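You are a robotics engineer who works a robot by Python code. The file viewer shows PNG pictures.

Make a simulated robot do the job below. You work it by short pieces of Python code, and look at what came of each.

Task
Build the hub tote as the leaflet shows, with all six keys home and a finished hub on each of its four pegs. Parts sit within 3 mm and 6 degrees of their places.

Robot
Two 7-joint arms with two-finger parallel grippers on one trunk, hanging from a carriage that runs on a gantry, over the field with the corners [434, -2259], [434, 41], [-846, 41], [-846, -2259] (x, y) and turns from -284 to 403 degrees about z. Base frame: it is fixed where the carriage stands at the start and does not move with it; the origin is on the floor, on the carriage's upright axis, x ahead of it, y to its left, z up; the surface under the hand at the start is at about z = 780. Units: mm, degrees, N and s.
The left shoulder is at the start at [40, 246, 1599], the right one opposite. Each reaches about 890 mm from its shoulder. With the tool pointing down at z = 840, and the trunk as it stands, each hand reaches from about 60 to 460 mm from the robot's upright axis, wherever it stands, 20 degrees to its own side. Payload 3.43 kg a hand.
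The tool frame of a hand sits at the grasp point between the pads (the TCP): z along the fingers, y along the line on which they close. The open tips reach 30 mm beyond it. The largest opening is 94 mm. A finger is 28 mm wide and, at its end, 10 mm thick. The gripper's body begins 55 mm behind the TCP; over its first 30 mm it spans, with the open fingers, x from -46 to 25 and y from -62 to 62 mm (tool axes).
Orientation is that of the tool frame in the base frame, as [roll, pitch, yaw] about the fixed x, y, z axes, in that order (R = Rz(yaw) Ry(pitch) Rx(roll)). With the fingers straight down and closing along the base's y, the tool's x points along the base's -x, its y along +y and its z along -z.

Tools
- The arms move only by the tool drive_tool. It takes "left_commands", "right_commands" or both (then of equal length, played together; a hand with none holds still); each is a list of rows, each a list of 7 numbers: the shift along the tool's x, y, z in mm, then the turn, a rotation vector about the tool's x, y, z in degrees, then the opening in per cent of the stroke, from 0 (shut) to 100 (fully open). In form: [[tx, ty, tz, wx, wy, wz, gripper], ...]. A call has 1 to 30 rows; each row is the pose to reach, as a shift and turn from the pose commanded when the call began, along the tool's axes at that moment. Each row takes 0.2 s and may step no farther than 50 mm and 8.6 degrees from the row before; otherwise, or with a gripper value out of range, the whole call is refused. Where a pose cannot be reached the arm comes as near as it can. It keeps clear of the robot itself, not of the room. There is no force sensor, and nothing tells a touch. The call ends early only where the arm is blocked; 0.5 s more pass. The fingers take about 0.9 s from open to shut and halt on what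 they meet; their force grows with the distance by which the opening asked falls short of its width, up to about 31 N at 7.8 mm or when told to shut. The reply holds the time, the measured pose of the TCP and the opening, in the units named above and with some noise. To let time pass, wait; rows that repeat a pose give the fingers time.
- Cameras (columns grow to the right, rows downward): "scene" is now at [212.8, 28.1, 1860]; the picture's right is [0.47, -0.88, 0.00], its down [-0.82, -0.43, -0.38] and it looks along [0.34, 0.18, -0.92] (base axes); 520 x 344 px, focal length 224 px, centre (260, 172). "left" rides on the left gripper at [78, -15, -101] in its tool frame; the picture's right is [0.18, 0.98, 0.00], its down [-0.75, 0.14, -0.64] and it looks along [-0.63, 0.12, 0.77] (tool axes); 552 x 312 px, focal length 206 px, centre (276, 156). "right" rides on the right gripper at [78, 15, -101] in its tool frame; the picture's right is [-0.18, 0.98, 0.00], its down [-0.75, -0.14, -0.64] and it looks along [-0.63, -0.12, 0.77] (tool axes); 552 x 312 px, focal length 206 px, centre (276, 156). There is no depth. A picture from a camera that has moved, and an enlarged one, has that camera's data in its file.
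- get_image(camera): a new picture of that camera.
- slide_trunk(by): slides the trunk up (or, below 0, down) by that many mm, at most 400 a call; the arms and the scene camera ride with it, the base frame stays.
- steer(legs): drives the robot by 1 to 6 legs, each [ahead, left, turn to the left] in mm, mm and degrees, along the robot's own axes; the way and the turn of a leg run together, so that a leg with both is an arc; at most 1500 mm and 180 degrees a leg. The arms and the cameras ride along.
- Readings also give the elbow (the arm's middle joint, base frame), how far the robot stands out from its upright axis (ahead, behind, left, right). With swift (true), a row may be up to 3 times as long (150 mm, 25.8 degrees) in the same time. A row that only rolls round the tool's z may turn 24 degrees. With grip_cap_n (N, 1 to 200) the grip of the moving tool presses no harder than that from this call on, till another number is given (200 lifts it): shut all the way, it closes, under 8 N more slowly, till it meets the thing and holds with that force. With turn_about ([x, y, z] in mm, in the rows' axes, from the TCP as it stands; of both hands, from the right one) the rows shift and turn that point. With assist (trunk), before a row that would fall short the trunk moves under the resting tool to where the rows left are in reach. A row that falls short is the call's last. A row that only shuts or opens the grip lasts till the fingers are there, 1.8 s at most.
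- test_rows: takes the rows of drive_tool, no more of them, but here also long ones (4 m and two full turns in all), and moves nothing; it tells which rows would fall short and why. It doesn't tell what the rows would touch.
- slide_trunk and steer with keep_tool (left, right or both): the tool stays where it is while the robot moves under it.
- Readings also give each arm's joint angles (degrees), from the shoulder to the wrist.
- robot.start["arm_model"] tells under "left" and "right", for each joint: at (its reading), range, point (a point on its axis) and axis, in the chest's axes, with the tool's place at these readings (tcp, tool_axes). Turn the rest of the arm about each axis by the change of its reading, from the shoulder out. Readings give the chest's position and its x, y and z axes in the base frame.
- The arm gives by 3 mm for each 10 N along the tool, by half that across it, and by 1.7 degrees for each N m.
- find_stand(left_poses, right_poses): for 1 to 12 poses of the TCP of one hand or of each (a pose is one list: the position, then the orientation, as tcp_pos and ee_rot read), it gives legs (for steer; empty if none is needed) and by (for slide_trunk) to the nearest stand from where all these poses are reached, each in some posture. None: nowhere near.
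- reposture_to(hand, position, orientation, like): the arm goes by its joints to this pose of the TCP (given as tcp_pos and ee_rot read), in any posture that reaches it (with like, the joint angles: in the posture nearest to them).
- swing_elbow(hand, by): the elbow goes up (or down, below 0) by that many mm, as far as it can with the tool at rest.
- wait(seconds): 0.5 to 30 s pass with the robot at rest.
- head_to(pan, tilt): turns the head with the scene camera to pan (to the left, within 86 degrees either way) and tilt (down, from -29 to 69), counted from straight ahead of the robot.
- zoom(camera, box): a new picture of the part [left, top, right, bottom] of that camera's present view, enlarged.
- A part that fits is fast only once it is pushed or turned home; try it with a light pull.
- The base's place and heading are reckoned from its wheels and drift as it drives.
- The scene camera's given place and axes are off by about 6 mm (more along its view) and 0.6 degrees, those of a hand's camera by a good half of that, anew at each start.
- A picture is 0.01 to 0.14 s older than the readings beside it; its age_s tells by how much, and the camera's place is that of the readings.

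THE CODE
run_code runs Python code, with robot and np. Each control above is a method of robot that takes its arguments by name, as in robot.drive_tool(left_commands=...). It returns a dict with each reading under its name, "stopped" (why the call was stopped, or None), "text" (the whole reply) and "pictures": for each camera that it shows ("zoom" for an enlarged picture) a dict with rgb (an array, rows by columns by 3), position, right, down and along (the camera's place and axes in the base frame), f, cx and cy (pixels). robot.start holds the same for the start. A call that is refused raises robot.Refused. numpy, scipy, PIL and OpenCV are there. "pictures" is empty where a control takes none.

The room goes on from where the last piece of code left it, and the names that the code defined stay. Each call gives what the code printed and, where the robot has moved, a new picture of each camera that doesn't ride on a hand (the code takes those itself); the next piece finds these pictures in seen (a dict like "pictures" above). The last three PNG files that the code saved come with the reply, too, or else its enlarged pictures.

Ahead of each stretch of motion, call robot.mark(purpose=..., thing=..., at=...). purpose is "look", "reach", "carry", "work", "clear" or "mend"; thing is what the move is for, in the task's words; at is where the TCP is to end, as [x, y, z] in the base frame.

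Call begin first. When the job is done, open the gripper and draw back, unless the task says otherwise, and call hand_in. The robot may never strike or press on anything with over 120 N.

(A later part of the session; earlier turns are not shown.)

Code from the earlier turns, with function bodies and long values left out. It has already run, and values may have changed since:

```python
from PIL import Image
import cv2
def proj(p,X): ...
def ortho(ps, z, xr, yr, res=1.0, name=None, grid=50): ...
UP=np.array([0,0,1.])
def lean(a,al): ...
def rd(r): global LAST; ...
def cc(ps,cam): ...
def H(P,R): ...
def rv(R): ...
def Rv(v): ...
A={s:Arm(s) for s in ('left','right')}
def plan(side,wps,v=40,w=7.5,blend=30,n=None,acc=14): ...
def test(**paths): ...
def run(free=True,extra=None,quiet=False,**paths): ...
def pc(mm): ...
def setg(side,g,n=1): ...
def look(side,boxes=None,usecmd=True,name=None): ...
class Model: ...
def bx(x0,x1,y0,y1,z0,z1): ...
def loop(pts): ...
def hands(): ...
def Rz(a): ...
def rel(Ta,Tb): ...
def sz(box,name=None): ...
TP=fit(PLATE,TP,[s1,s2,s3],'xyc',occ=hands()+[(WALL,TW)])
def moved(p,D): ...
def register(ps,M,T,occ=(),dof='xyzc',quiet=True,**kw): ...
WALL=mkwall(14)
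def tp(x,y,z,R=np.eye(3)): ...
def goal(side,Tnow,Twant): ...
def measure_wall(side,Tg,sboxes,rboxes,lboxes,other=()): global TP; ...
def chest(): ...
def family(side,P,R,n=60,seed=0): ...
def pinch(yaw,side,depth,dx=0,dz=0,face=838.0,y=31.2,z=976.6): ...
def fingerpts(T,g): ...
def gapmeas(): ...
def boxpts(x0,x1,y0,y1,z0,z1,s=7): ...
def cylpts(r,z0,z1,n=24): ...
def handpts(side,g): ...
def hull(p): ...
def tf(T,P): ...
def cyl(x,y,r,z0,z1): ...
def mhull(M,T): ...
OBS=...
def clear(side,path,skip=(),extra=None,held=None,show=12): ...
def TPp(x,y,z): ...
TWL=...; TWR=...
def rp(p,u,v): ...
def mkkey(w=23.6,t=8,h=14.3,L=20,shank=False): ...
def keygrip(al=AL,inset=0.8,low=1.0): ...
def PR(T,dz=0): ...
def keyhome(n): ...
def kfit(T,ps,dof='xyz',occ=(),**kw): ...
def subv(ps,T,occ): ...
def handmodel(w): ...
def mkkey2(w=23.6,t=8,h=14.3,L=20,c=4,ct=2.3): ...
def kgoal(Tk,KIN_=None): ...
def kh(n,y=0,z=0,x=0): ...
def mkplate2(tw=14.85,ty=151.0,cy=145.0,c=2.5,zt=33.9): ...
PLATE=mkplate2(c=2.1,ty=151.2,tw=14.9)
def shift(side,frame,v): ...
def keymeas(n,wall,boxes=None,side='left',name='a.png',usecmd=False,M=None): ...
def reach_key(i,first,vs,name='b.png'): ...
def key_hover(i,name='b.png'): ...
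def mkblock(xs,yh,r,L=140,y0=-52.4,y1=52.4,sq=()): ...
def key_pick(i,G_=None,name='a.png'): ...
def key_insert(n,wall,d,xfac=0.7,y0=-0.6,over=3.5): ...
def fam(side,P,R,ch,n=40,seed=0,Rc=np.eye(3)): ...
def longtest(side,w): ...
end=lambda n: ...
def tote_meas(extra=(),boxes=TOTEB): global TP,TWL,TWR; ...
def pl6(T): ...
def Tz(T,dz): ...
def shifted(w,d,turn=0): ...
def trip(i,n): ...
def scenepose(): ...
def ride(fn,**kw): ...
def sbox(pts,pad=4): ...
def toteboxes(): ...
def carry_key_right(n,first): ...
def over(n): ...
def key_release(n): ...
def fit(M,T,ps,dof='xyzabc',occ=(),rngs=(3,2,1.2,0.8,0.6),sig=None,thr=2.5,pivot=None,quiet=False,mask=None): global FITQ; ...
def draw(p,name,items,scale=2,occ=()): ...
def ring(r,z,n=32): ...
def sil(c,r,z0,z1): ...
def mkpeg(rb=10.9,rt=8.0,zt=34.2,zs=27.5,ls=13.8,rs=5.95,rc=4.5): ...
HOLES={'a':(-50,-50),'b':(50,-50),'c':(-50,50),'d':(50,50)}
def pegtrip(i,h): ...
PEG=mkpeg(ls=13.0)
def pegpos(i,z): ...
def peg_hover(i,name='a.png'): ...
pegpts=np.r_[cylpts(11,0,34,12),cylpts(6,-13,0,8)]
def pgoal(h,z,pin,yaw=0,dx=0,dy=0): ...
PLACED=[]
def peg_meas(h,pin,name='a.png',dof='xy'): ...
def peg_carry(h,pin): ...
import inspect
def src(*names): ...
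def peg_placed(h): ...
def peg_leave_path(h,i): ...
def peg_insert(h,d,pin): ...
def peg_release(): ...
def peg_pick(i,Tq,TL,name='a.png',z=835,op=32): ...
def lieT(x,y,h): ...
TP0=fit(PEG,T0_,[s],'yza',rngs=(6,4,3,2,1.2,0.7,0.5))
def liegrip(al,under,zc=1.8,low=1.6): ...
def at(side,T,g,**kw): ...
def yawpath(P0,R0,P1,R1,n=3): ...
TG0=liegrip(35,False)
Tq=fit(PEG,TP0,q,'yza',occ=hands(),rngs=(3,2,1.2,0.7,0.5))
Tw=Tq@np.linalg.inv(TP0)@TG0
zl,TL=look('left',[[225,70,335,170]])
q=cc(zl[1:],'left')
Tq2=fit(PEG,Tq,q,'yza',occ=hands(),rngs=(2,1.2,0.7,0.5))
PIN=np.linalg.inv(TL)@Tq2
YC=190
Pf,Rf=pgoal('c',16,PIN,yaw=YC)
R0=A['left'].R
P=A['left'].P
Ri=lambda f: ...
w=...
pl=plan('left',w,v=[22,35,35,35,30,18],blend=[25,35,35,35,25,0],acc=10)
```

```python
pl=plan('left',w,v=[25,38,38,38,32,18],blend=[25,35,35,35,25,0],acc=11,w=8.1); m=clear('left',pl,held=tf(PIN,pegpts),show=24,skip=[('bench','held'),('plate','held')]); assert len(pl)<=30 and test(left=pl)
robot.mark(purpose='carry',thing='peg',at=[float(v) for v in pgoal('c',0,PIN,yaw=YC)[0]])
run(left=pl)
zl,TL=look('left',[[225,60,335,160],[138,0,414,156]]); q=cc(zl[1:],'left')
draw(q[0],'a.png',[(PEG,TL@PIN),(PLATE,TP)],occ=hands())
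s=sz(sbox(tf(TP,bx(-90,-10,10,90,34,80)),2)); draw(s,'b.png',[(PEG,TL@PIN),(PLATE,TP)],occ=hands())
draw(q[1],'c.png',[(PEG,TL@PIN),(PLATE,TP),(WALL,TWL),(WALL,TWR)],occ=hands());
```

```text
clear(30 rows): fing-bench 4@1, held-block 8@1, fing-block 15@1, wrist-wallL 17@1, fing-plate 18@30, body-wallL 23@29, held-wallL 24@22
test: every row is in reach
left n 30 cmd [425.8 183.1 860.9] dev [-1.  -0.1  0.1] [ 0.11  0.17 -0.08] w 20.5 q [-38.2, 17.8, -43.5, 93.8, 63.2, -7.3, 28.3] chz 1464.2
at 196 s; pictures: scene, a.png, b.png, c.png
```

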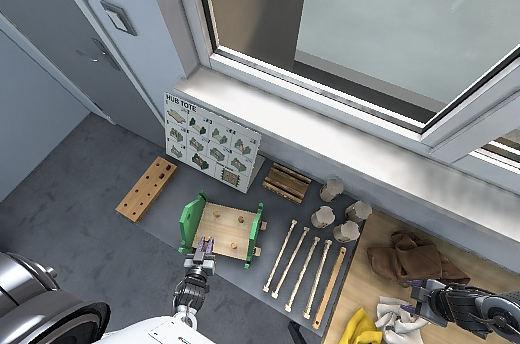

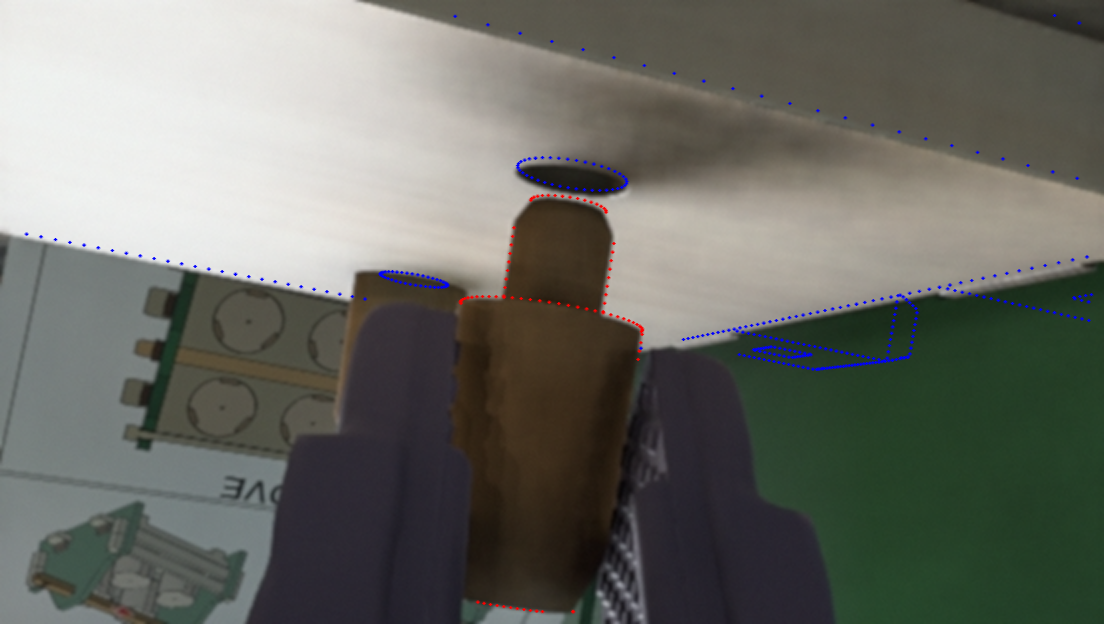

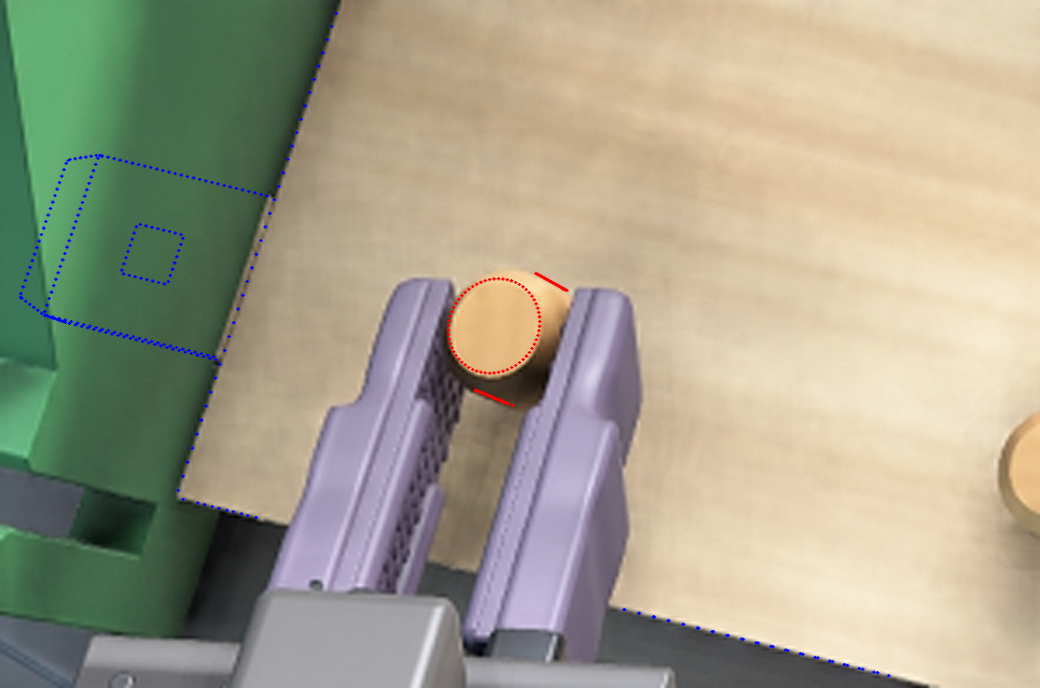

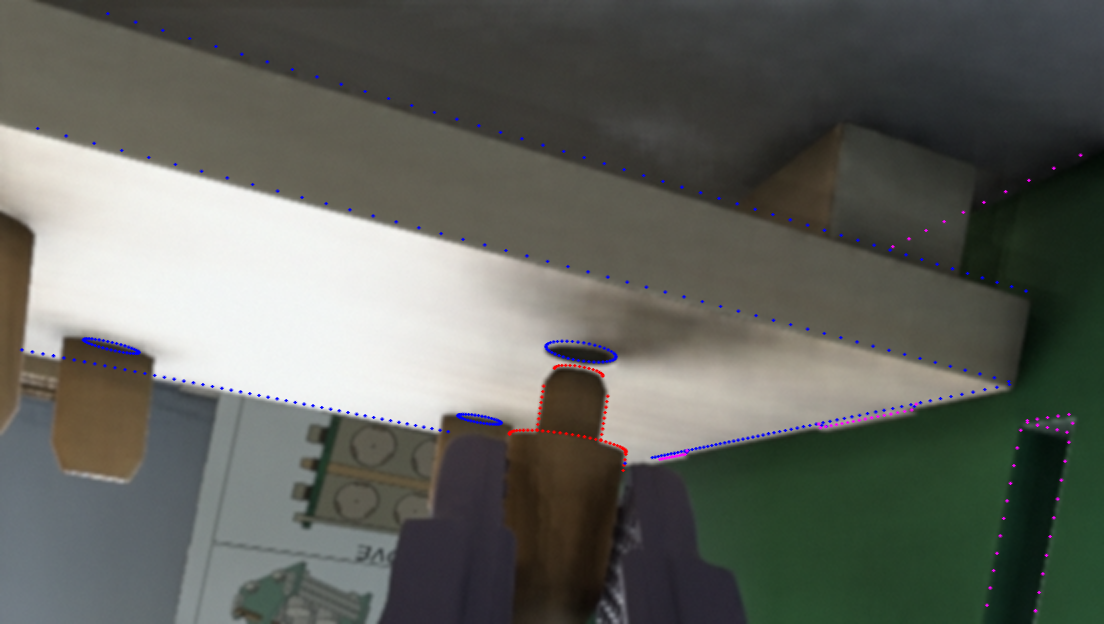

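```python
def pegc_meas():
    zl,TL=look('left',[[225,60,335,160],[138,0,414,156]]); q=cc(zl[1:],'left')
    oc=hands()+[(PEG(q[0],TL@PIN),TL@PIN),(WALL,TWL),(WALL,TWR)]+[(PEG(q[0],T),T) for T in PLACED]
    Tp=fit(PLATE,TP,q,'xyzc',occ=oc,rngs=(2,1.5,1,0.6,0.4),sig=[1.5,2,2,0.2])
    T=fit(PEG,TL@PIN,[q[0]],'yz',occ=hands()+[(PLATE,Tp)],rngs=(1.5,1,0.6,0.4),sig=[1,1])
    d1=(np.linalg.inv(Tp)@T)[:3,3]-[*HOLES['c'],34]; draw(q[0],'a.png',[(PEG,T),(PLATE,Tp)],occ=hands())
    ss=[sz(sbox(tf(TP,bx(-90,-10,10,90,34,80)),2))]+[sz(b) for b in toteboxes()]
    Ts=fit(PLATE,TP,ss,'xyc',occ=oc,rngs=(1.5,1,0.6,0.4))
    T2=TL@PIN; T2[2,3]=814+d1[2]; T2=fit(PEG,T2,ss[:1],'xy',occ=hands()+[(PLATE,Ts)],rngs=(1.5,1,0.6,0.4))
    d2=(np.linalg.inv(Ts)@T2)[:3,3]-[*HOLES['c'],34]; print('hand cam',d1.round(2),'scene',d2.round(2)); draw(ss[0],'b.png',[(PEG,T2)],occ=hands())
    return d1,d2
d1,d2=pegc_meas()
```

```text
fit xyzc [0.25 0.2  0.81 0.04] sd [0.2  0.14 0.05 0.09] n 357 med 0.13
fit yz [0.15 0.28] sd [0.06 0.05] n 78 med 0.08
fit xyc [-0.04 -0.12 -0.02] sd [0.02 0.02 0.01] n 974 med 0.12
fit xy [0.65 0.25] sd [0.04 0.05] n 121 med 0.04
hand cam [-0.59 -0.32 16.2 ] scene [-0.97 -0.26 16.4 ]
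at 196 s; pictures: a.png, b.png
```

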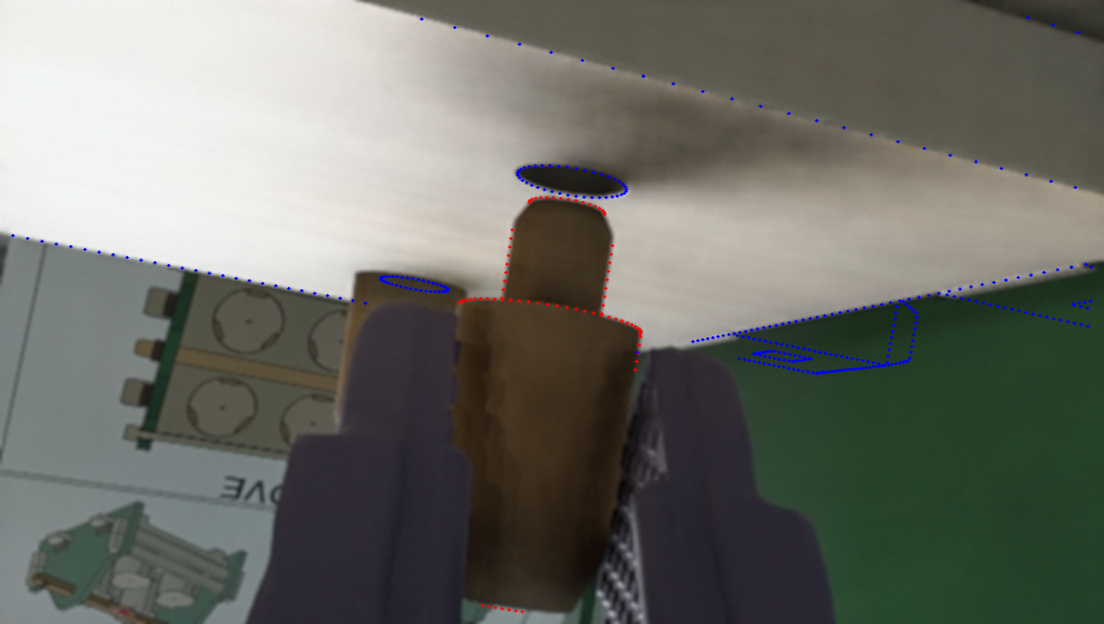

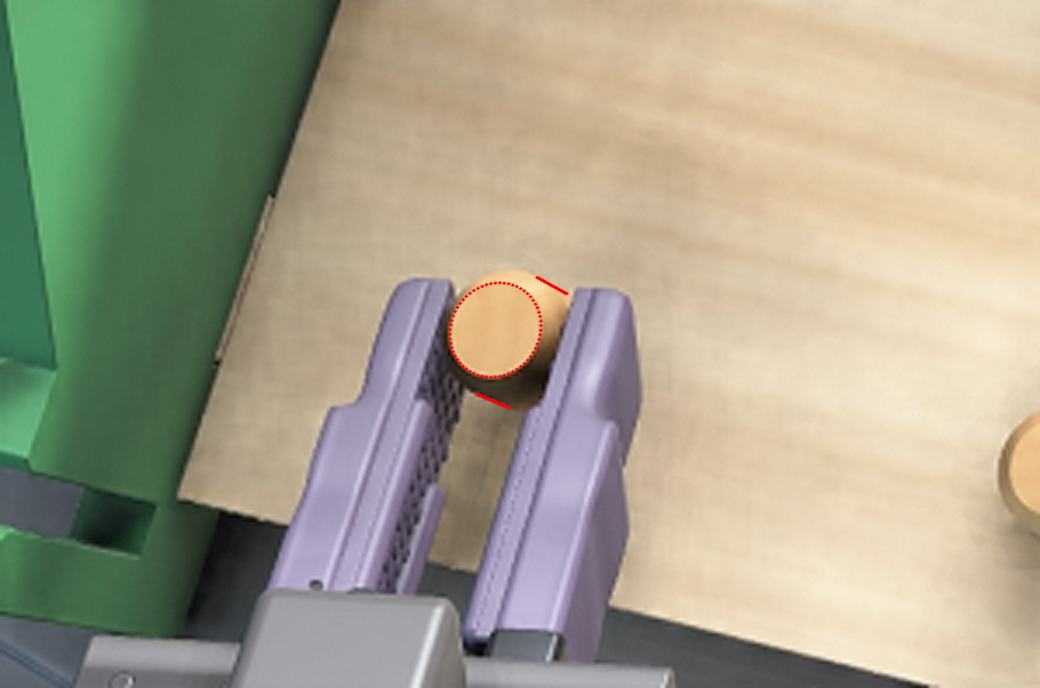

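```python
P=A['left'].P; R_=TP[:3,:3]; c=np.array([0.7,0.25,0])
run(left=plan('left',[(P+R_@(c+[0,0,-2]),None),(P+R_@(c+[0,0,-9.5]),None)],v=6,acc=5,blend=1),free=False)
d1,d2=pegc_meas()
```

```text
left n 3 cmd [426.3 183.5 851.4] dev [-0.2 -1.3  1.6] [ 0.1   0.04 -0.06] w 20.5 q [-37.4, 17.2, -43.2, 91.6, 62.5, -6.8, 29.4] chz 1464.2
fit xyzc [-0.    0.19  0.55 -0.02] sd [0.21 0.18 0.05 0.11] n 338 med 0.14
fit yz [0.14 0.25] sd [0.07 0.06] n 53 med 0.09
fit xyc [ 0.06 -0.11 -0.01] sd [0.02 0.02 0.01] n 967 med 0.12
fit xy [0.3 0.3] sd [0.04 0.06] n 110 med 0.06
hand cam [ 0.78 -0.03  7.36] scene [0.46 0.06 7.56]
at 197 s; pictures: scene, a.png, b.png
```

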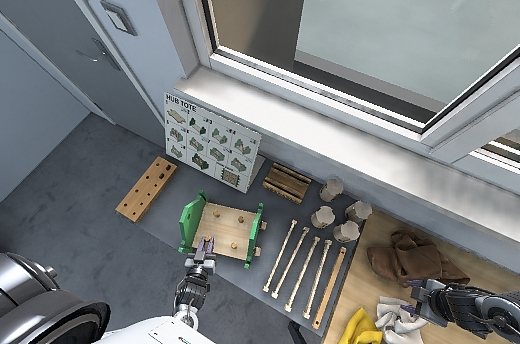

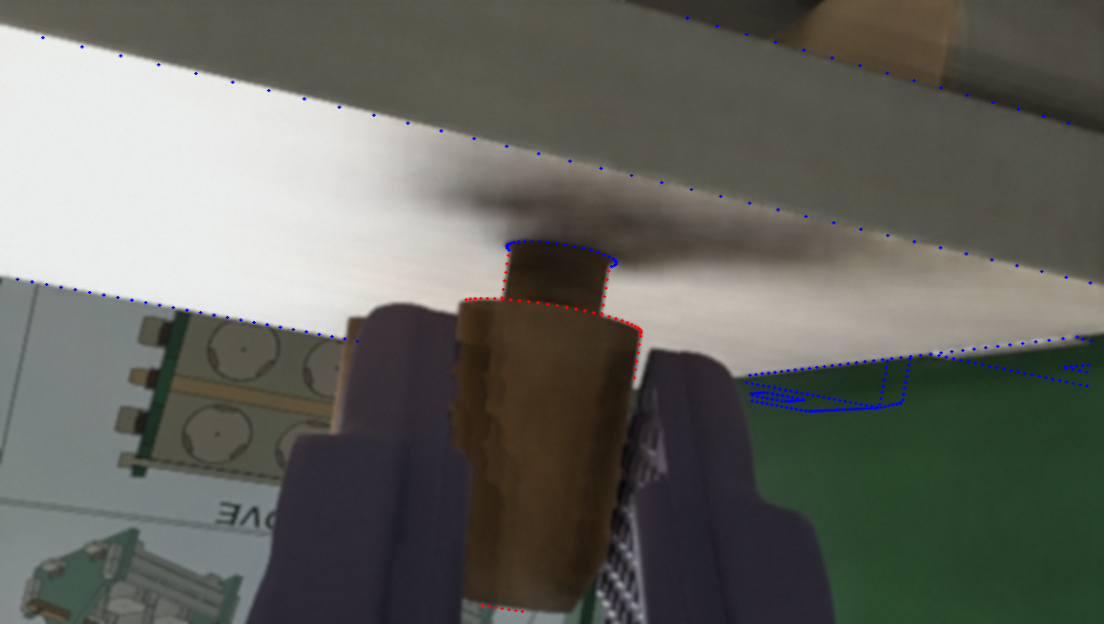

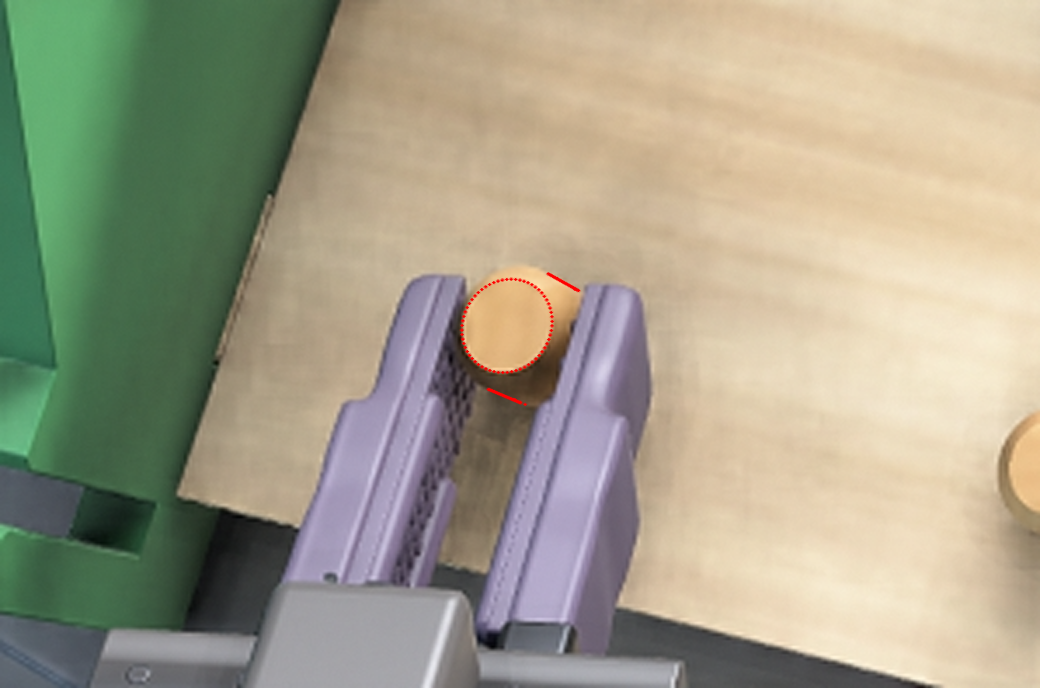

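```python
robot.mark(purpose='work',thing='peg',at=[float(v) for v in pgoal('c',0,PIN,yaw=YC)[0]])
run(left=plan('left',[shift('left',TP,(-0.3,0,-9.3))],v=5,acc=5),free=False)
d1,d2=pegc_meas()
hs=[sz(sbox(bx(x-45,x+45,y-45,y+45,780,875),2)) for x,y in ((847,-148),(815,-275),(728,-158),(718,-260))]
a=[cv2.resize(np.asarray(h['rgb']).astype(np.uint8),(780,516),interpolation=cv2.INTER_CUBIC) for h in hs]
Image.fromarray(np.vstack([np.hstack(a[:2]),np.hstack(a[2:])])).save('c.png')
```

```text
left n 3 cmd [426.  183.4 842.1] dev [-0.6  1.1  2.7] [ 0.13 -0.16 -0.14] w 20.5 q [-36.8, 16.5, -43.0, 89.4, 62.1, -5.9, 30.5] chz 1464.4
fit xyzc [-0.73 -0.08 -0.04 -0.01] sd [0.25 0.36 0.06 0.13] n 284 med 0.1
fit yz [-0.82  0.06] sd [0.14 0.09] n 22 med 0.04
fit xyc [ 0.06  0.02 -0.02] sd [0.02 0.02 0.01] n 968 med 0.12
fit xy [0.42 0.55] sd [0.04 0.06] n 119 med 0.07
hand cam [ 0.9   1.72 -0.62] scene [-0.08  0.18 -0.42]
at 198 s; pictures: scene, a.png, b.png, c.png
```

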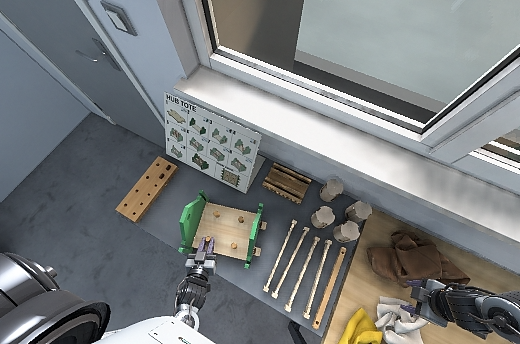

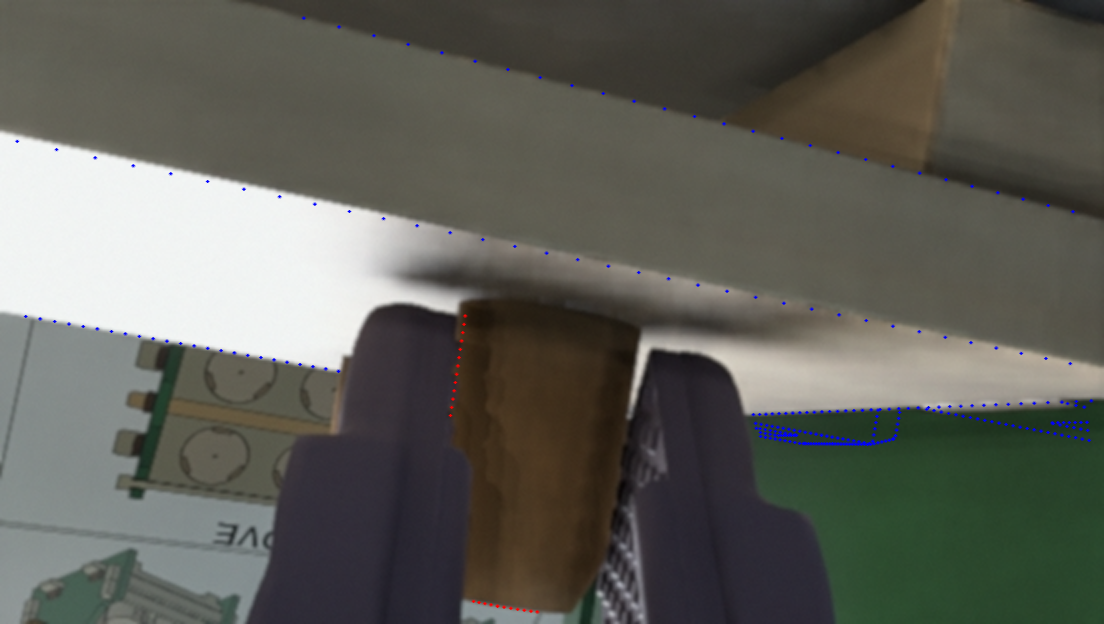

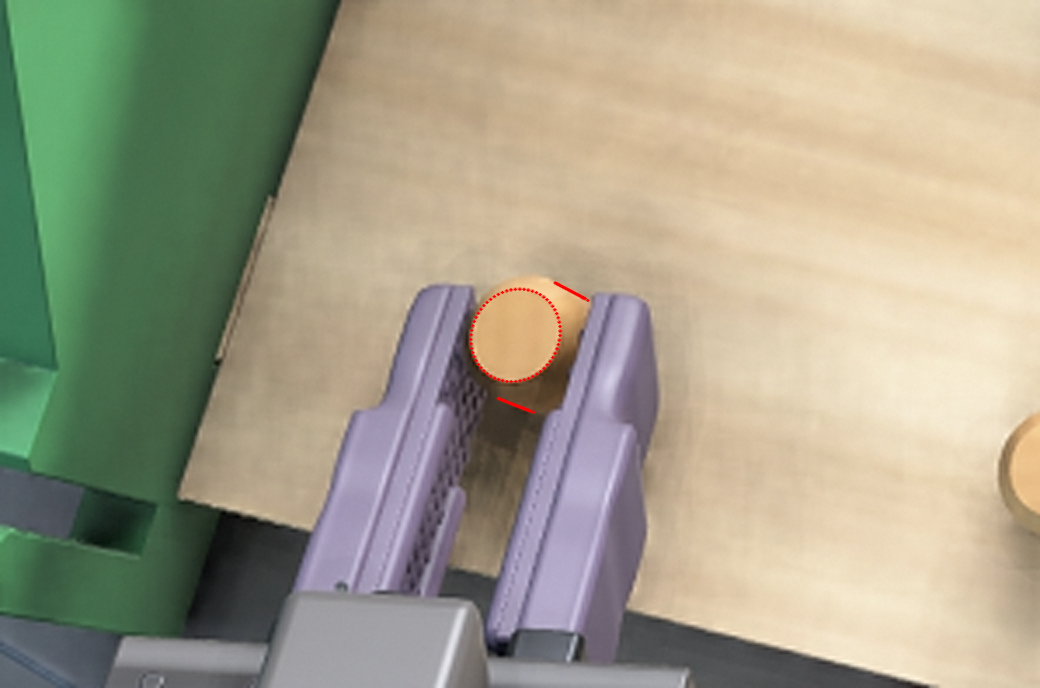

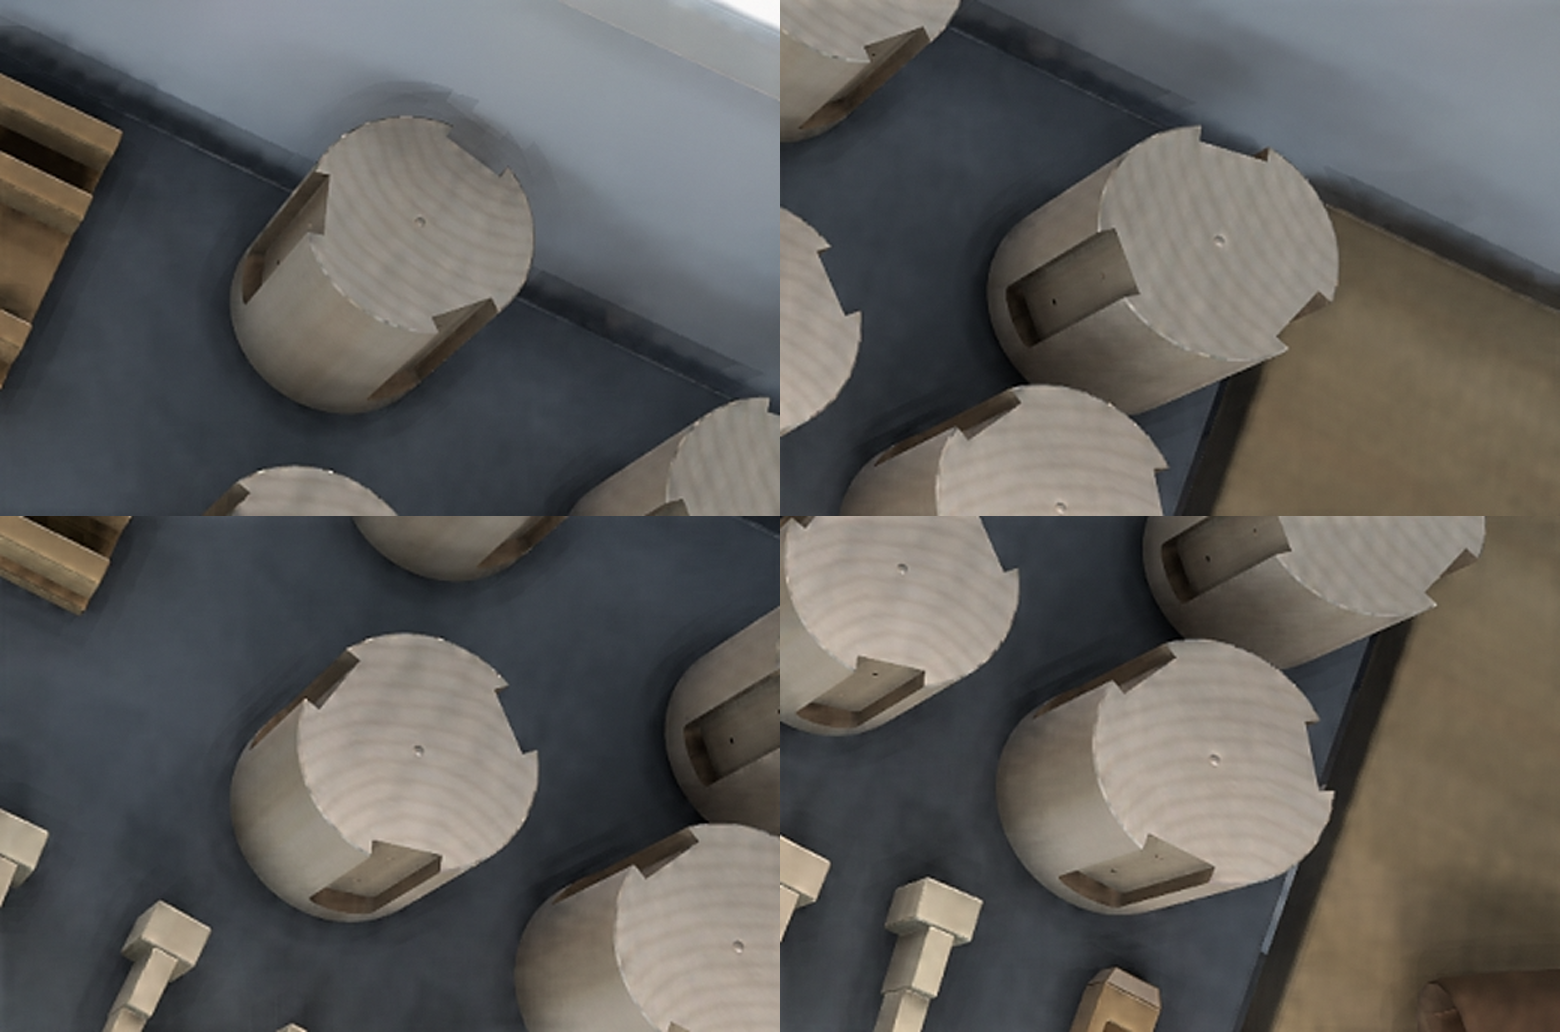

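```python
peg_placed('c')
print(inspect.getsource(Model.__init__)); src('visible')
HXY=[(847,-148),(815,-275),(728,-158),(718,-260)]
o=[ortho([hs[i]],871,(x-45,x+45),(y-45,y+45),0.18,grid=10) for i,(x,y) in enumerate(HXY)]
Image.fromarray(np.vstack([np.hstack(o[:2]),np.hstack(o[2:])])).save('a.png')
```

```text
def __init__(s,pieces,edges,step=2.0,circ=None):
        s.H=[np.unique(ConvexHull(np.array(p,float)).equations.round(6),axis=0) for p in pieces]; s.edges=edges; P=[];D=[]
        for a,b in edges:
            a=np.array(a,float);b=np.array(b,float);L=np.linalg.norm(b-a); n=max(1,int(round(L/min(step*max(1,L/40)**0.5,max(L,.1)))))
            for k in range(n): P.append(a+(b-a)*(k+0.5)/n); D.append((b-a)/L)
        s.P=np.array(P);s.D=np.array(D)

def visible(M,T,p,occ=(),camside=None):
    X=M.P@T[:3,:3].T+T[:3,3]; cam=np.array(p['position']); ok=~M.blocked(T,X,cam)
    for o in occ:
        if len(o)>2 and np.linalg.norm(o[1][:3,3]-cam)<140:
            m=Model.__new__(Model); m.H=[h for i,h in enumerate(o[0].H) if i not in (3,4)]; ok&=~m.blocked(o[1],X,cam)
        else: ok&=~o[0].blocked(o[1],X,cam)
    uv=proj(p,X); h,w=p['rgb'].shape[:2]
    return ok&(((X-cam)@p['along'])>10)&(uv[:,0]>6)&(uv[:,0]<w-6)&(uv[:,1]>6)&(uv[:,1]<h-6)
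at 198 s; pictures: a.png
```

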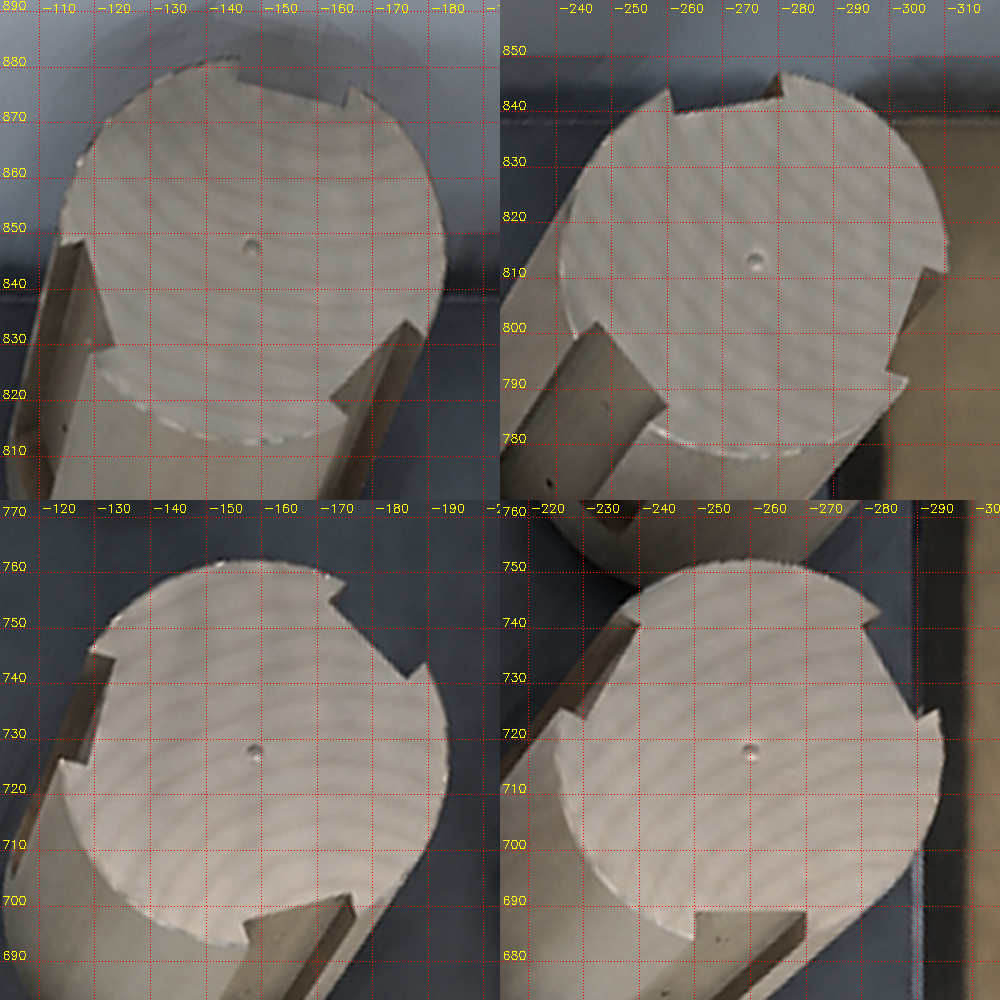

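```python
def hubmodel(R=35,Hh=90,fw=10,fr=29):
    a0=np.degrees(np.arcsin(fw/R)); xe=np.sqrt(R*R-fw*fw)
    top=[]
    for k in range(3):
        Rk=Rz(120*k); pts=[(xe,-fw,Hh),(fr,-fw,Hh),(fr,fw,Hh)]+[(R*np.cos(np.radians(a)),R*np.sin(np.radians(a)),Hh) for a in np.linspace(a0,120-a0,15)[:-1]]
        top+=[tuple(Rk@np.array(p)) for p in pts]
    def M(p,T):
        c=tf(np.linalg.inv(T),[p['position']])[0]; ed=loop(top)+loop(ring(R,0,48))
        for e in sil(c,R,0,Hh):
            a=(np.degrees(np.arctan2(e[0][1],e[0][0]))+60)%120-60
            if abs(a)>a0+2: ed.append(e)
        return Model([ring(R,0,48)+ring(R,Hh,48)],ed,step=1.5)
    return M
def rimonly(Hh): return lambda P: P[:,2]>-1
for R_,Hh in ((35,90),(35,88),(35,92),(34.5,90),(35.5,90)):
    M=hubmodel(R_,Hh); out=[]
    for i,a in enumerate((-15,10,-46,-60)):
        oc=[(M(hs[i],H([*HXY[j],780],np.eye(3))),H([*HXY[j],780],np.eye(3))) for j in range(4) if j!=i]
        T=fit(M,H([*HXY[i],780],Rz(a)),[hs[i]],'xyc',occ=oc,rngs=(3,2,1.2,0.8,0.6),quiet=True); out.append((T,FITQ))
    print(R_,Hh,[(T[:2,3].round(1).tolist(),round(rv(T[:3,:3])[2],1),f[0],round(f[1],2)) for T,f in out])
    if (R_,Hh)==(35,90): HUB=M; TH=[T for T,f in out]
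a=[cv2.resize(draw(hs[i],None,[(HUB,TH[i])]),(780,516),interpolation=cv2.INTER_AREA) for i in range(4)]
Image.fromarray(np.vstack([np.hstack(a[:2]),np.hstack(a[2:])])).save('a.png')
for k in ('sill','room','rails','rack','bench','leaflet'): print(k,[h.round(1).tolist() for h in OBS[k]])
```

```text
35 90 [([847.3, -148.4], np.float64(-14.4), 303, 0.26), ([812.8, -275.9], np.float64(9.3), 291, 0.14), ([727.5, -158.9], np.float64(-44.8), 282, 0.16), ([717.6, -260.1], np.float64(-59.8), 266, 0.14)]
35 88 [([848.2, -148.8], np.float64(-14.3), 311, 0.27), ([813.7, -276.5], np.float64(9.5), 296, 0.18), ([728.3, -159.4], np.float64(-45.0), 282, 0.19), ([718.2, -260.8], np.float64(-59.9), 267, 0.15)]
35 92 [([846.0, -147.9], np.float64(-14.9), 313, 0.14), ([811.9, -275.3], np.float64(9.2), 306, 0.1), ([726.8, -158.5], np.float64(-44.7), 289, 0.15), ([717.0, -259.4], np.float64(-59.7), 293, 0.15)]
34.5 90 [([847.4, -148.9], np.float64(-13.9), 269, 0.24), ([813.7, -275.8], np.float64(9.2), 227, 0.22), ([727.4, -159.4], np.float64(-45.5), 230, 0.3), ([717.1, -260.4], np.float64(-60.4), 201, 0.19)]
35.5 90 [([846.6, -147.8], np.float64(-15.2), 277, 0.23), ([812.7, -275.5], np.float64(9.9), 296, 0.32), ([727.3, -158.4], np.float64(-45.0), 272, 0.26), ([717.4, -259.4], np.float64(-59.9), 270, 0.27)]
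sill [[[-1.0, -0.0, -0.0, 847.0], [0.0, -1.0, 0.0, -900.0], [-0.0, -0.0, -1.0, 1044.0], [-0.0, -0.0, 1.0, -1077.0], [0.0, 1.0, -0.0, -560.0], [1.0, -0.0, -0.0, -1000.0]]]
room [[[-1.0, -0.0, -0.0, 899.0], [0.0, -1.0, 0.0, -900.0], [-0.0, -0.0, -1.0, 600.0], [-0.0, -0.0, 1.0, -1050.0], [0.0, 1.0, -0.0, -900.0], [1.0, -0.0, -0.0, -1000.0]]]
rails [[[-1.0, -0.0, -0.0, 380.0], [0.0, -1.0, 0.0, -300.0], [-0.0, -0.0, -1.0, 780.0], [-0.0, -0.0, 1.0, -815.0], [0.0, 1.0, -0.0, 58.0], [1.0, -0.0, -0.0, -675.0]]]
rack [[[-1.0, -0.0, -0.0, 744.0], [0.0, -1.0, 0.0, -61.0], [-0.0, -0.0, -1.0, 780.0], [-0.0, -0.0, 1.0, -803.0], [0.0, 1.0, -0.0, -122.0], [1.0, -0.0, -0.0, -868.0]]]
bench [[[-1.0, -0.0, -0.0, 356.0], [0.0, -1.0, 0.0, -900.0], [-0.0, -0.0, -1.0, 700.0], [-0.0, -0.0, 1.0, -780.0], [0.0, 1.0, -0.0, -590.0], [1.0, -0.0, -0.0, -890.0]]]
leaflet [[[-0.9, -0.0, 0.4, 254.8], [0.0, -1.0, -0.0, 163.0], [-0.0, -0.0, -1.0, 780.0], [-0.0, 1.0, 0.0, -600.0], [1.0, 0.0, 0.2, -1002.5]]]
at 198 s; pictures: a.png
```

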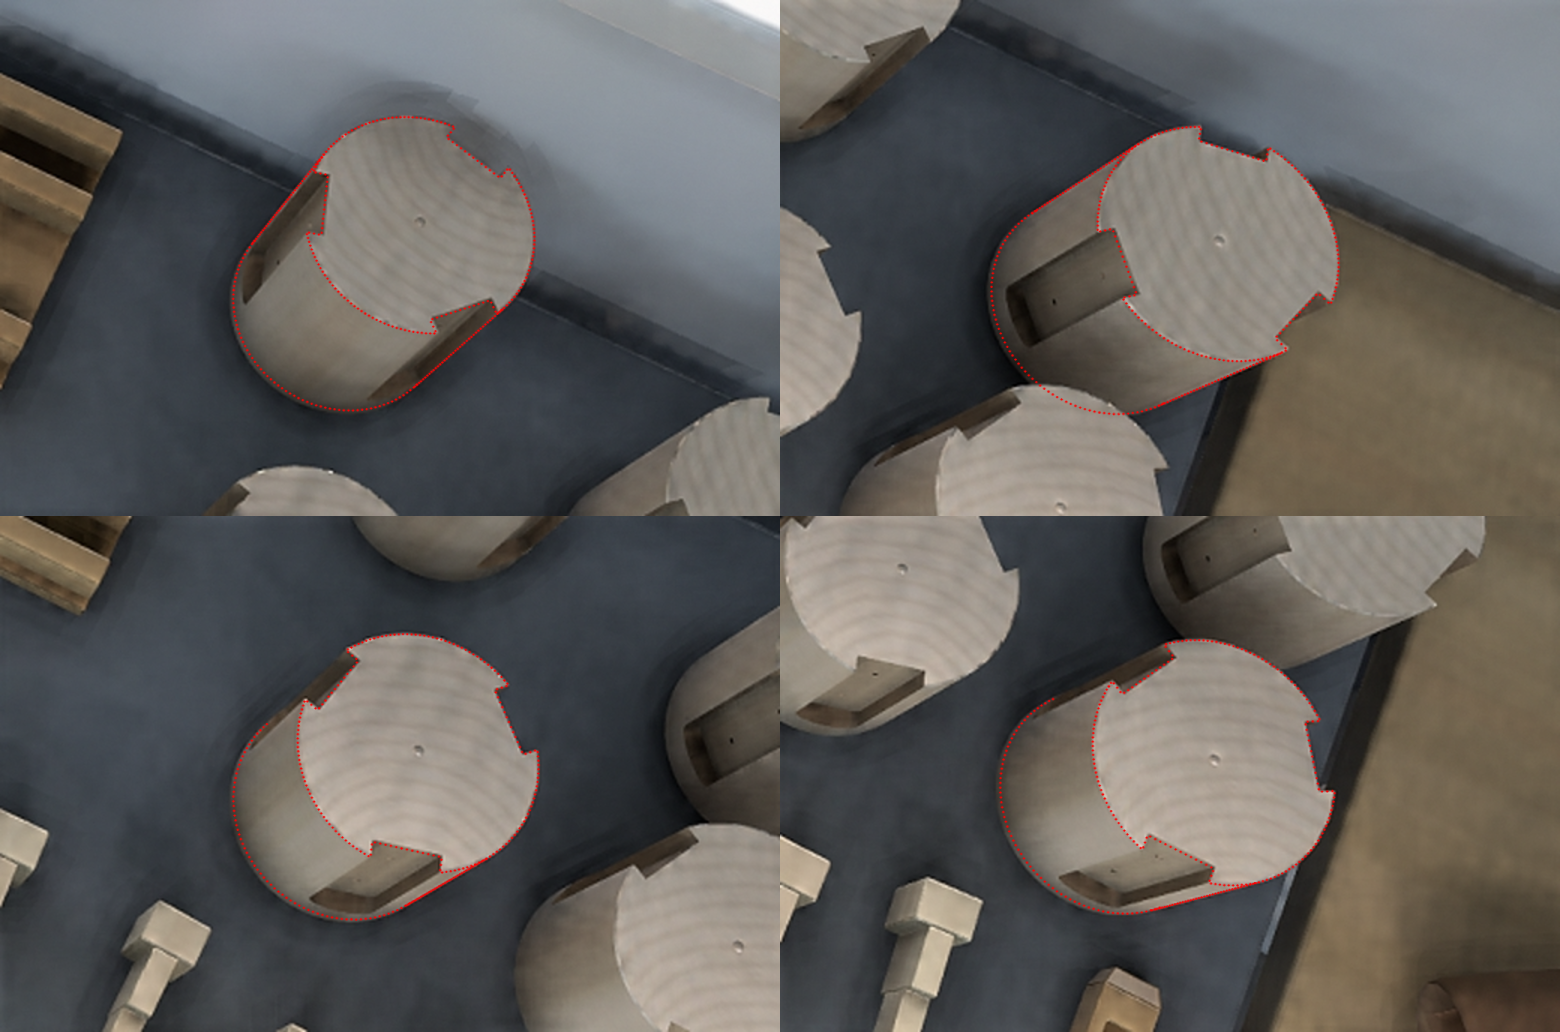

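```python
pr,TR_=look('right'); pr=cc(pr,'right')
def hbox(p,pts,pad=3):
    uv=proj(p,np.array(pts,float)); l,t=np.floor(uv.min(0)-pad); r_,b=np.ceil(uv.max(0)+pad); return [int(max(0,l)),int(max(0,t)),int(min(552,r_)),int(min(312,b))]
b=hbox(pr[0],bx(680,885,-312,-110,780,875)); print(b)
zr,_=look('right',[b]); zr=cc(zr[1:],'right')
for Hh in (90,92,94,96,98):
    M=hubmodel(35,Hh); out=[]
    for i in range(4):
        oc=[(M(hs[i],TH[j]),TH[j]) for j in range(4) if j!=i]
        T=fit(M,TH[i],[hs[i]],'xyc',occ=oc,rngs=(3,2,1.2,0.8,0.6),quiet=True); out.append((T,FITQ))
    print(Hh,[(T[:2,3].round(1).tolist(),f[0],round(f[1],2)) for T,f in out])
    if Hh==94: draw(zr[0],'a.png',[(M,T) for T,f in out])
```

```text
[104, 147, 267, 264]
90 [([847.3, -148.4], 303, 0.26), ([812.8, -275.9], 292, 0.15), ([727.5, -158.9], 283, 0.15), ([717.6, -260.1], 266, 0.14)]
92 [([846.0, -147.9], 313, 0.14), ([811.9, -275.3], 307, 0.1), ([726.8, -158.5], 289, 0.15), ([717.0, -259.4], 293, 0.15)]
94 [([845.8, -147.8], 332, 0.12), ([811.3, -274.8], 312, 0.11), ([726.4, -158.2], 293, 0.1), ([716.6, -259.0], 295, 0.11)]
96 [([845.1, -147.6], 330, 0.26), ([810.4, -274.2], 297, 0.19), ([726.0, -158.0], 294, 0.3), ([716.1, -258.5], 295, 0.34)]
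98 [([845.7, -147.8], 265, 0.13), ([809.8, -273.7], 291, 0.22), ([725.4, -157.6], 274, 0.42), ([715.5, -257.8], 254, 0.32)]
at 198 s; pictures: a.png
```

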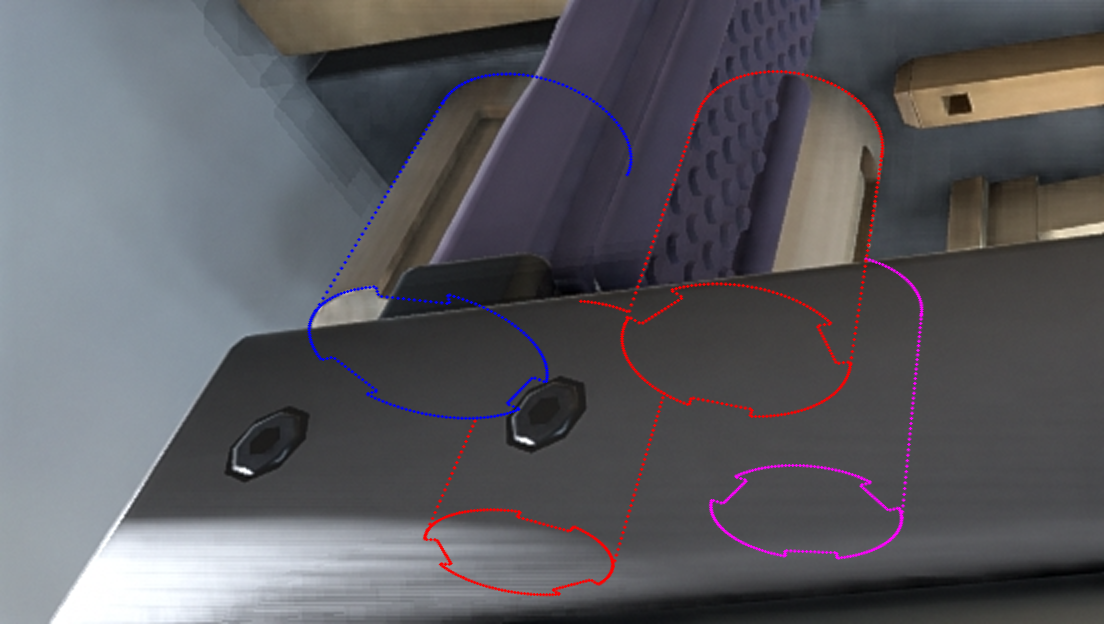

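```python
HH=93.5; HUB=hubmodel(35,HH)
for i in range(4):
    oc=[(HUB(hs[i],TH[j]),TH[j]) for j in range(4) if j!=i]
    TH[i]=fit(HUB,TH[i],[hs[i]],'xyc',occ=oc,rngs=(2,1.2,0.8,0.6),quiet=True); OBS['H%d'%(i+1)]=cyl(TH[i][0,3],TH[i][1,3],35,780,780+HH)
FL=[rv(T[:3,:3])[2] for T in TH]; print(np.round(FL,1),[T[:2,3].round(1) for T in TH])
def hubgrip(i,a,al):   # camera toward heading a, leaning toward a by al; pad centre 14 below the top
    R=lean(a,al); return H(TH[i][:3,3]+UP*(HH-14-0.12*abs(al))-16*R[:,2],R)
hubpts=np.r_[cylpts(35,0,HH,36)]
def hubat(h,fl,z=0): return tp(*HOLES[h],34+z,Rz(fl))
allh={'hub'+h:cyl(*TPp(*HOLES[h],0)[:2],35,814,814+HH) for h in 'abcd'}
for i,a,al in ((0,168,25),(0,168,30),(0,172,28),(1,189,15),(1,189,20),(1,189,25)):
    print('H%d'%(i+1),a,al,end=' '); at('right',hubgrip(i,a,al),pc(84),show=30,skip=['H%d'%(i+1),'other hand'])
for i,a,al in ((0,168,28),(1,189,20)):
    hin=np.linalg.inv(hubgrip(i,a,al))@TH[i]
    for h in 'abcd':
        for fl in (90,210,330,270,30,150):
            T=hubat(h,fl)@np.linalg.inv(hin); hdg=np.degrees(np.arctan2(T[1,0],T[0,0]))%360
            if 100<hdg<330: print('H%d'%(i+1),h,'flute','+y' if fl%120==90 else '-y','heading',round(hdg),end=' '); at('right',T,pc(80),show=20,skip=['other hand','pin'+h],extra={k:v for k,v in allh.items() if k!='hub'+h})
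```

```text
[-14.1   9.3 -44.8 -59.8] [array([ 845.8, -147.8]), array([ 811.4, -274.9]), array([ 726.4, -158.3]), array([ 716.6, -259.1])]
H1 168 25 clear(1 rows): wrist-sill 20@1, fing-room 24@1, cam-H3 30@1
H1 168 30 clear(1 rows): cam-H3 16@1, fing-room 24@1
H1 172 28 clear(1 rows): cam-H3 22@1, fing-room 27@1
H2 189 15 clear(1 rows): wrist-sill 23@1, fing-H4 30@1
H2 189 20 clear(1 rows): fing-H4 26@1
H2 189 25 clear(1 rows): fing-H4 23@1, cam-H4 30@1
H1 a flute +y heading 287 clear(1 rows): body-wallR -6@1, fing-wallR 6@1, fing-hubb 10@1
H1 a flute +y heading 167 clear(1 rows): fing-hubc 4@1, fing-wallR 7@1
H1 a flute -y heading 107 clear(1 rows): cam-wallL -6@1, fing-hubb 10@1
H1 a flute -y heading 227 clear(1 rows): fing-wallR -6@1, body-wallR 8@1, fing-hubc 14@1
H1 b flute +y heading 287 clear(1 rows): body-wallR -7@1, fing-wallR 2@1, fing-huba 10@1, cam-wallR 17@1
H1 b flute +y heading 167 clear(1 rows): fing-hubd 4@1, fing-wallR 7@1, fing-huba 18@1
H1 b flute -y heading 107 clear(1 rows): cam-wallL 0@1, fing-huba 10@1
H1 b flute -y heading 227 clear(1 rows): body-wallR -7@1, fing-wallR -6@1, cam-wallR -1@1, fing-hubd 14@1, fing-huba 17@1
H1 c flute +y heading 287 clear(1 rows): cam-wallR -1@1, fing-hubd 10@1
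H1 c flute +y heading 167 clear(1 rows): fing-wallL -6@1, body-wallL 9@1, fing-huba 12@1
H1 c flute -y heading 107 clear(1 rows): body-wallL -7@1, fing-wallL 3@1, fing-hubd 10@1, cam-wallL 16@1
H1 c flute -y heading 227 clear(1 rows): fing-huba 5@1, fing-wallL 9@1
H1 d flute +y heading 287 clear(1 rows): cam-wallR -5@1, fing-hubc 10@1
H1 d flute +y heading 167 clear(1 rows): fing-wallL -7@1, body-wallL -6@1, cam-wallL -6@1, fing-hubb 12@1, fing-hubc 18@1
H1 d flute -y heading 107 clear(1 rows): body-wallL -6@1, fing-wallL 6@1, fing-hubc 10@1
H1 d flute -y heading 227 clear(1 rows): fing-hubb 5@1, fing-wallL 9@1, fing-hubc 17@1
H2 a flute +y heading 284 clear(1 rows): body-wallR 1@1, fing-hubb 10@1, fing-wallR 15@1
H2 a flute +y heading 164 clear(1 rows): fing-hubc 7@1, fing-wallR 8@1
H2 a flute -y heading 104 clear(1 rows): cam-wallL 8@1, fing-hubb 10@1
H2 a flute -y heading 224 clear(1 rows): fing-wallR -5@1, body-wallR 8@1, fing-hubc 13@1
H2 b flute +y heading 284 clear(1 rows): body-wallR 1@1, fing-huba 10@1, fing-wallR 15@1
H2 b flute +y heading 164 clear(1 rows): fing-hubd 7@1, fing-wallR 8@1, body-wallR 19@1
H2 b flute -y heading 104 clear(1 rows): fing-huba 10@1, cam-wallL 13@1
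H2 b flute -y heading 224 clear(1 rows): body-wallR -6@1, fing-wallR -4@1, cam-wallR 4@1, fing-hubd 13@1
H2 c flute +y heading 284 clear(1 rows): fing-hubd 10@1, cam-wallR 13@1
H2 c flute +y heading 164 clear(1 rows): fing-wallL -5@1, body-wallL 8@1, fing-huba 14@1
H2 c flute -y heading 104 clear(1 rows): body-wallL 2@1, fing-hubd 10@1, fing-wallL 16@1
H2 c flute -y heading 224 clear(1 rows): fing-huba 7@1, fing-wallL 9@1
H2 d flute +y heading 284 clear(1 rows): cam-wallR 7@1, fing-hubc 10@1
H2 d flute +y heading 164 clear(1 rows): body-wallL -6@1, cam-wallL -5@1, fing-wallL -3@1, fing-hubb 14@1
H2 d flute -y heading 104 clear(1 rows): body-wallL 1@1, fing-hubc 10@1, fing-wallL 15@1
H2 d flute -y heading 224 clear(1 rows): fing-hubb 7@1, fing-wallL 9@1, body-wallL 19@1
at 198 s; pictures: none, as the robot has not moved
```

```python
def shifted(w,d,turn=0):
    c=np.array(LAST['chest position'])*[1,1,0]; Rt=Rz(-turn); return [(Rt@(np.array(x[0])-d-c)+c,None if x[1] is None else Rt@x[1]) for x in w]
HPLAN={0:(168,26,'c',270+120),1:(189,20,'d',270+120),2:(315,0,'b',270),3:(300,0,'a',270)}
def hubposes(i):
    a,al,h,fl=HPLAN[i]; Tg=hubgrip(i,a,al); hin=np.linalg.inv(Tg)@TH[i]; return Tg,hubat(h,fl)@np.linalg.inv(hin),hin
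ch=np.array(LAST['chest position'])
for i in range(4):
    Tg,Tp_,hin=hubposes(i); print('H%d'%(i+1),Tg[:3,3].round(),Tp_[:3,3].round(),'place heading',round(np.degrees(np.arctan2(Tp_[1,0],Tp_[0,0]))%360))
for d,turn in (((0,0,0),0),((40,60,-40),0),((60,80,-60),0),((40,60,-40),10),((0,80,-60),10),((60,0,-60),15)):
    print('--',d,turn)
    for i in range(4):
        Tg,Tp_,hin=hubposes(i); out=[]
        for T in (Tg,Tp_,H(Tp_[:3,3]+UP*160,Tp_[:3,:3])):
            f=fam('right',T[:3,3],T[:3,:3],ch+d,n=12,Rc=Rz(turn)); out.append((f[0][2],int(f[0][0][3])) if f else None)
        print('  H%d'%(i+1),out)
```

```text
H1 [ 839. -146.  871.] [442. 188. 905.] place heading 227
H2 [ 806. -276.  872.] [540. 215. 906.] place heading 224
H3 [ 726. -158.  876.] [569. 122. 909.] place heading 285
H4 [ 717. -259.  876.] [472.  96. 909.] place heading 285
-- (0, 0, 0) 0
  H1 [(33, 51), (15, 77), (15, 101)]
  H2 [(44, 65), (6, 59), (5, 85)]
  H3 [(27, 60), (6, 63), (3, 88)]
  H4 [(25, 76), (15, 81), (0, 103)]
-- (40, 60, -40) 0
  H1 [(46, 76), (25, 97), (16, 117)]
  H2 [(42, 81), (19, 85), (13, 105)]
  H3 [(22, 85), (16, 88), None]
  H4 [(22, 89), (17, 101), None]
-- (60, 80, -60) 0
  H1 [(50, 84), (28, 104), (11, 123)]
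  H2 [(37, 88), (23, 94), (10, 112)]
  H3 [(18, 93), (15, 97), None]
  H4 [(17, 94), (14, 109), None]
-- (40, 60, -40) 10
  H1 [(52, 85), (29, 100), (13, 120)]
  H2 [(40, 89), (24, 90), (13, 110)]
  H3 [(21, 94), (18, 95), None]
  H4 [(22, 94), (18, 106), None]
-- (0, 80, -60) 10
  H1 [(52, 81), (35, 105), (12, 125)]
  H2 [(37, 84), (26, 91), (11, 112)]
  H3 [(19, 89), (15, 97), None]
  H4 [(19, 89), (15, 110), None]
-- (60, 0, -60) 15
  H1 [(44, 92), (21, 93), (9, 112)]
  H2 [(38, 100), (18, 85), (11, 103)]
  H3 [(20, 104), (16, 92), None]
  H4 [(20, 109), (14, 102), None]
at 198 s; pictures: none, as the robot has not moved
```

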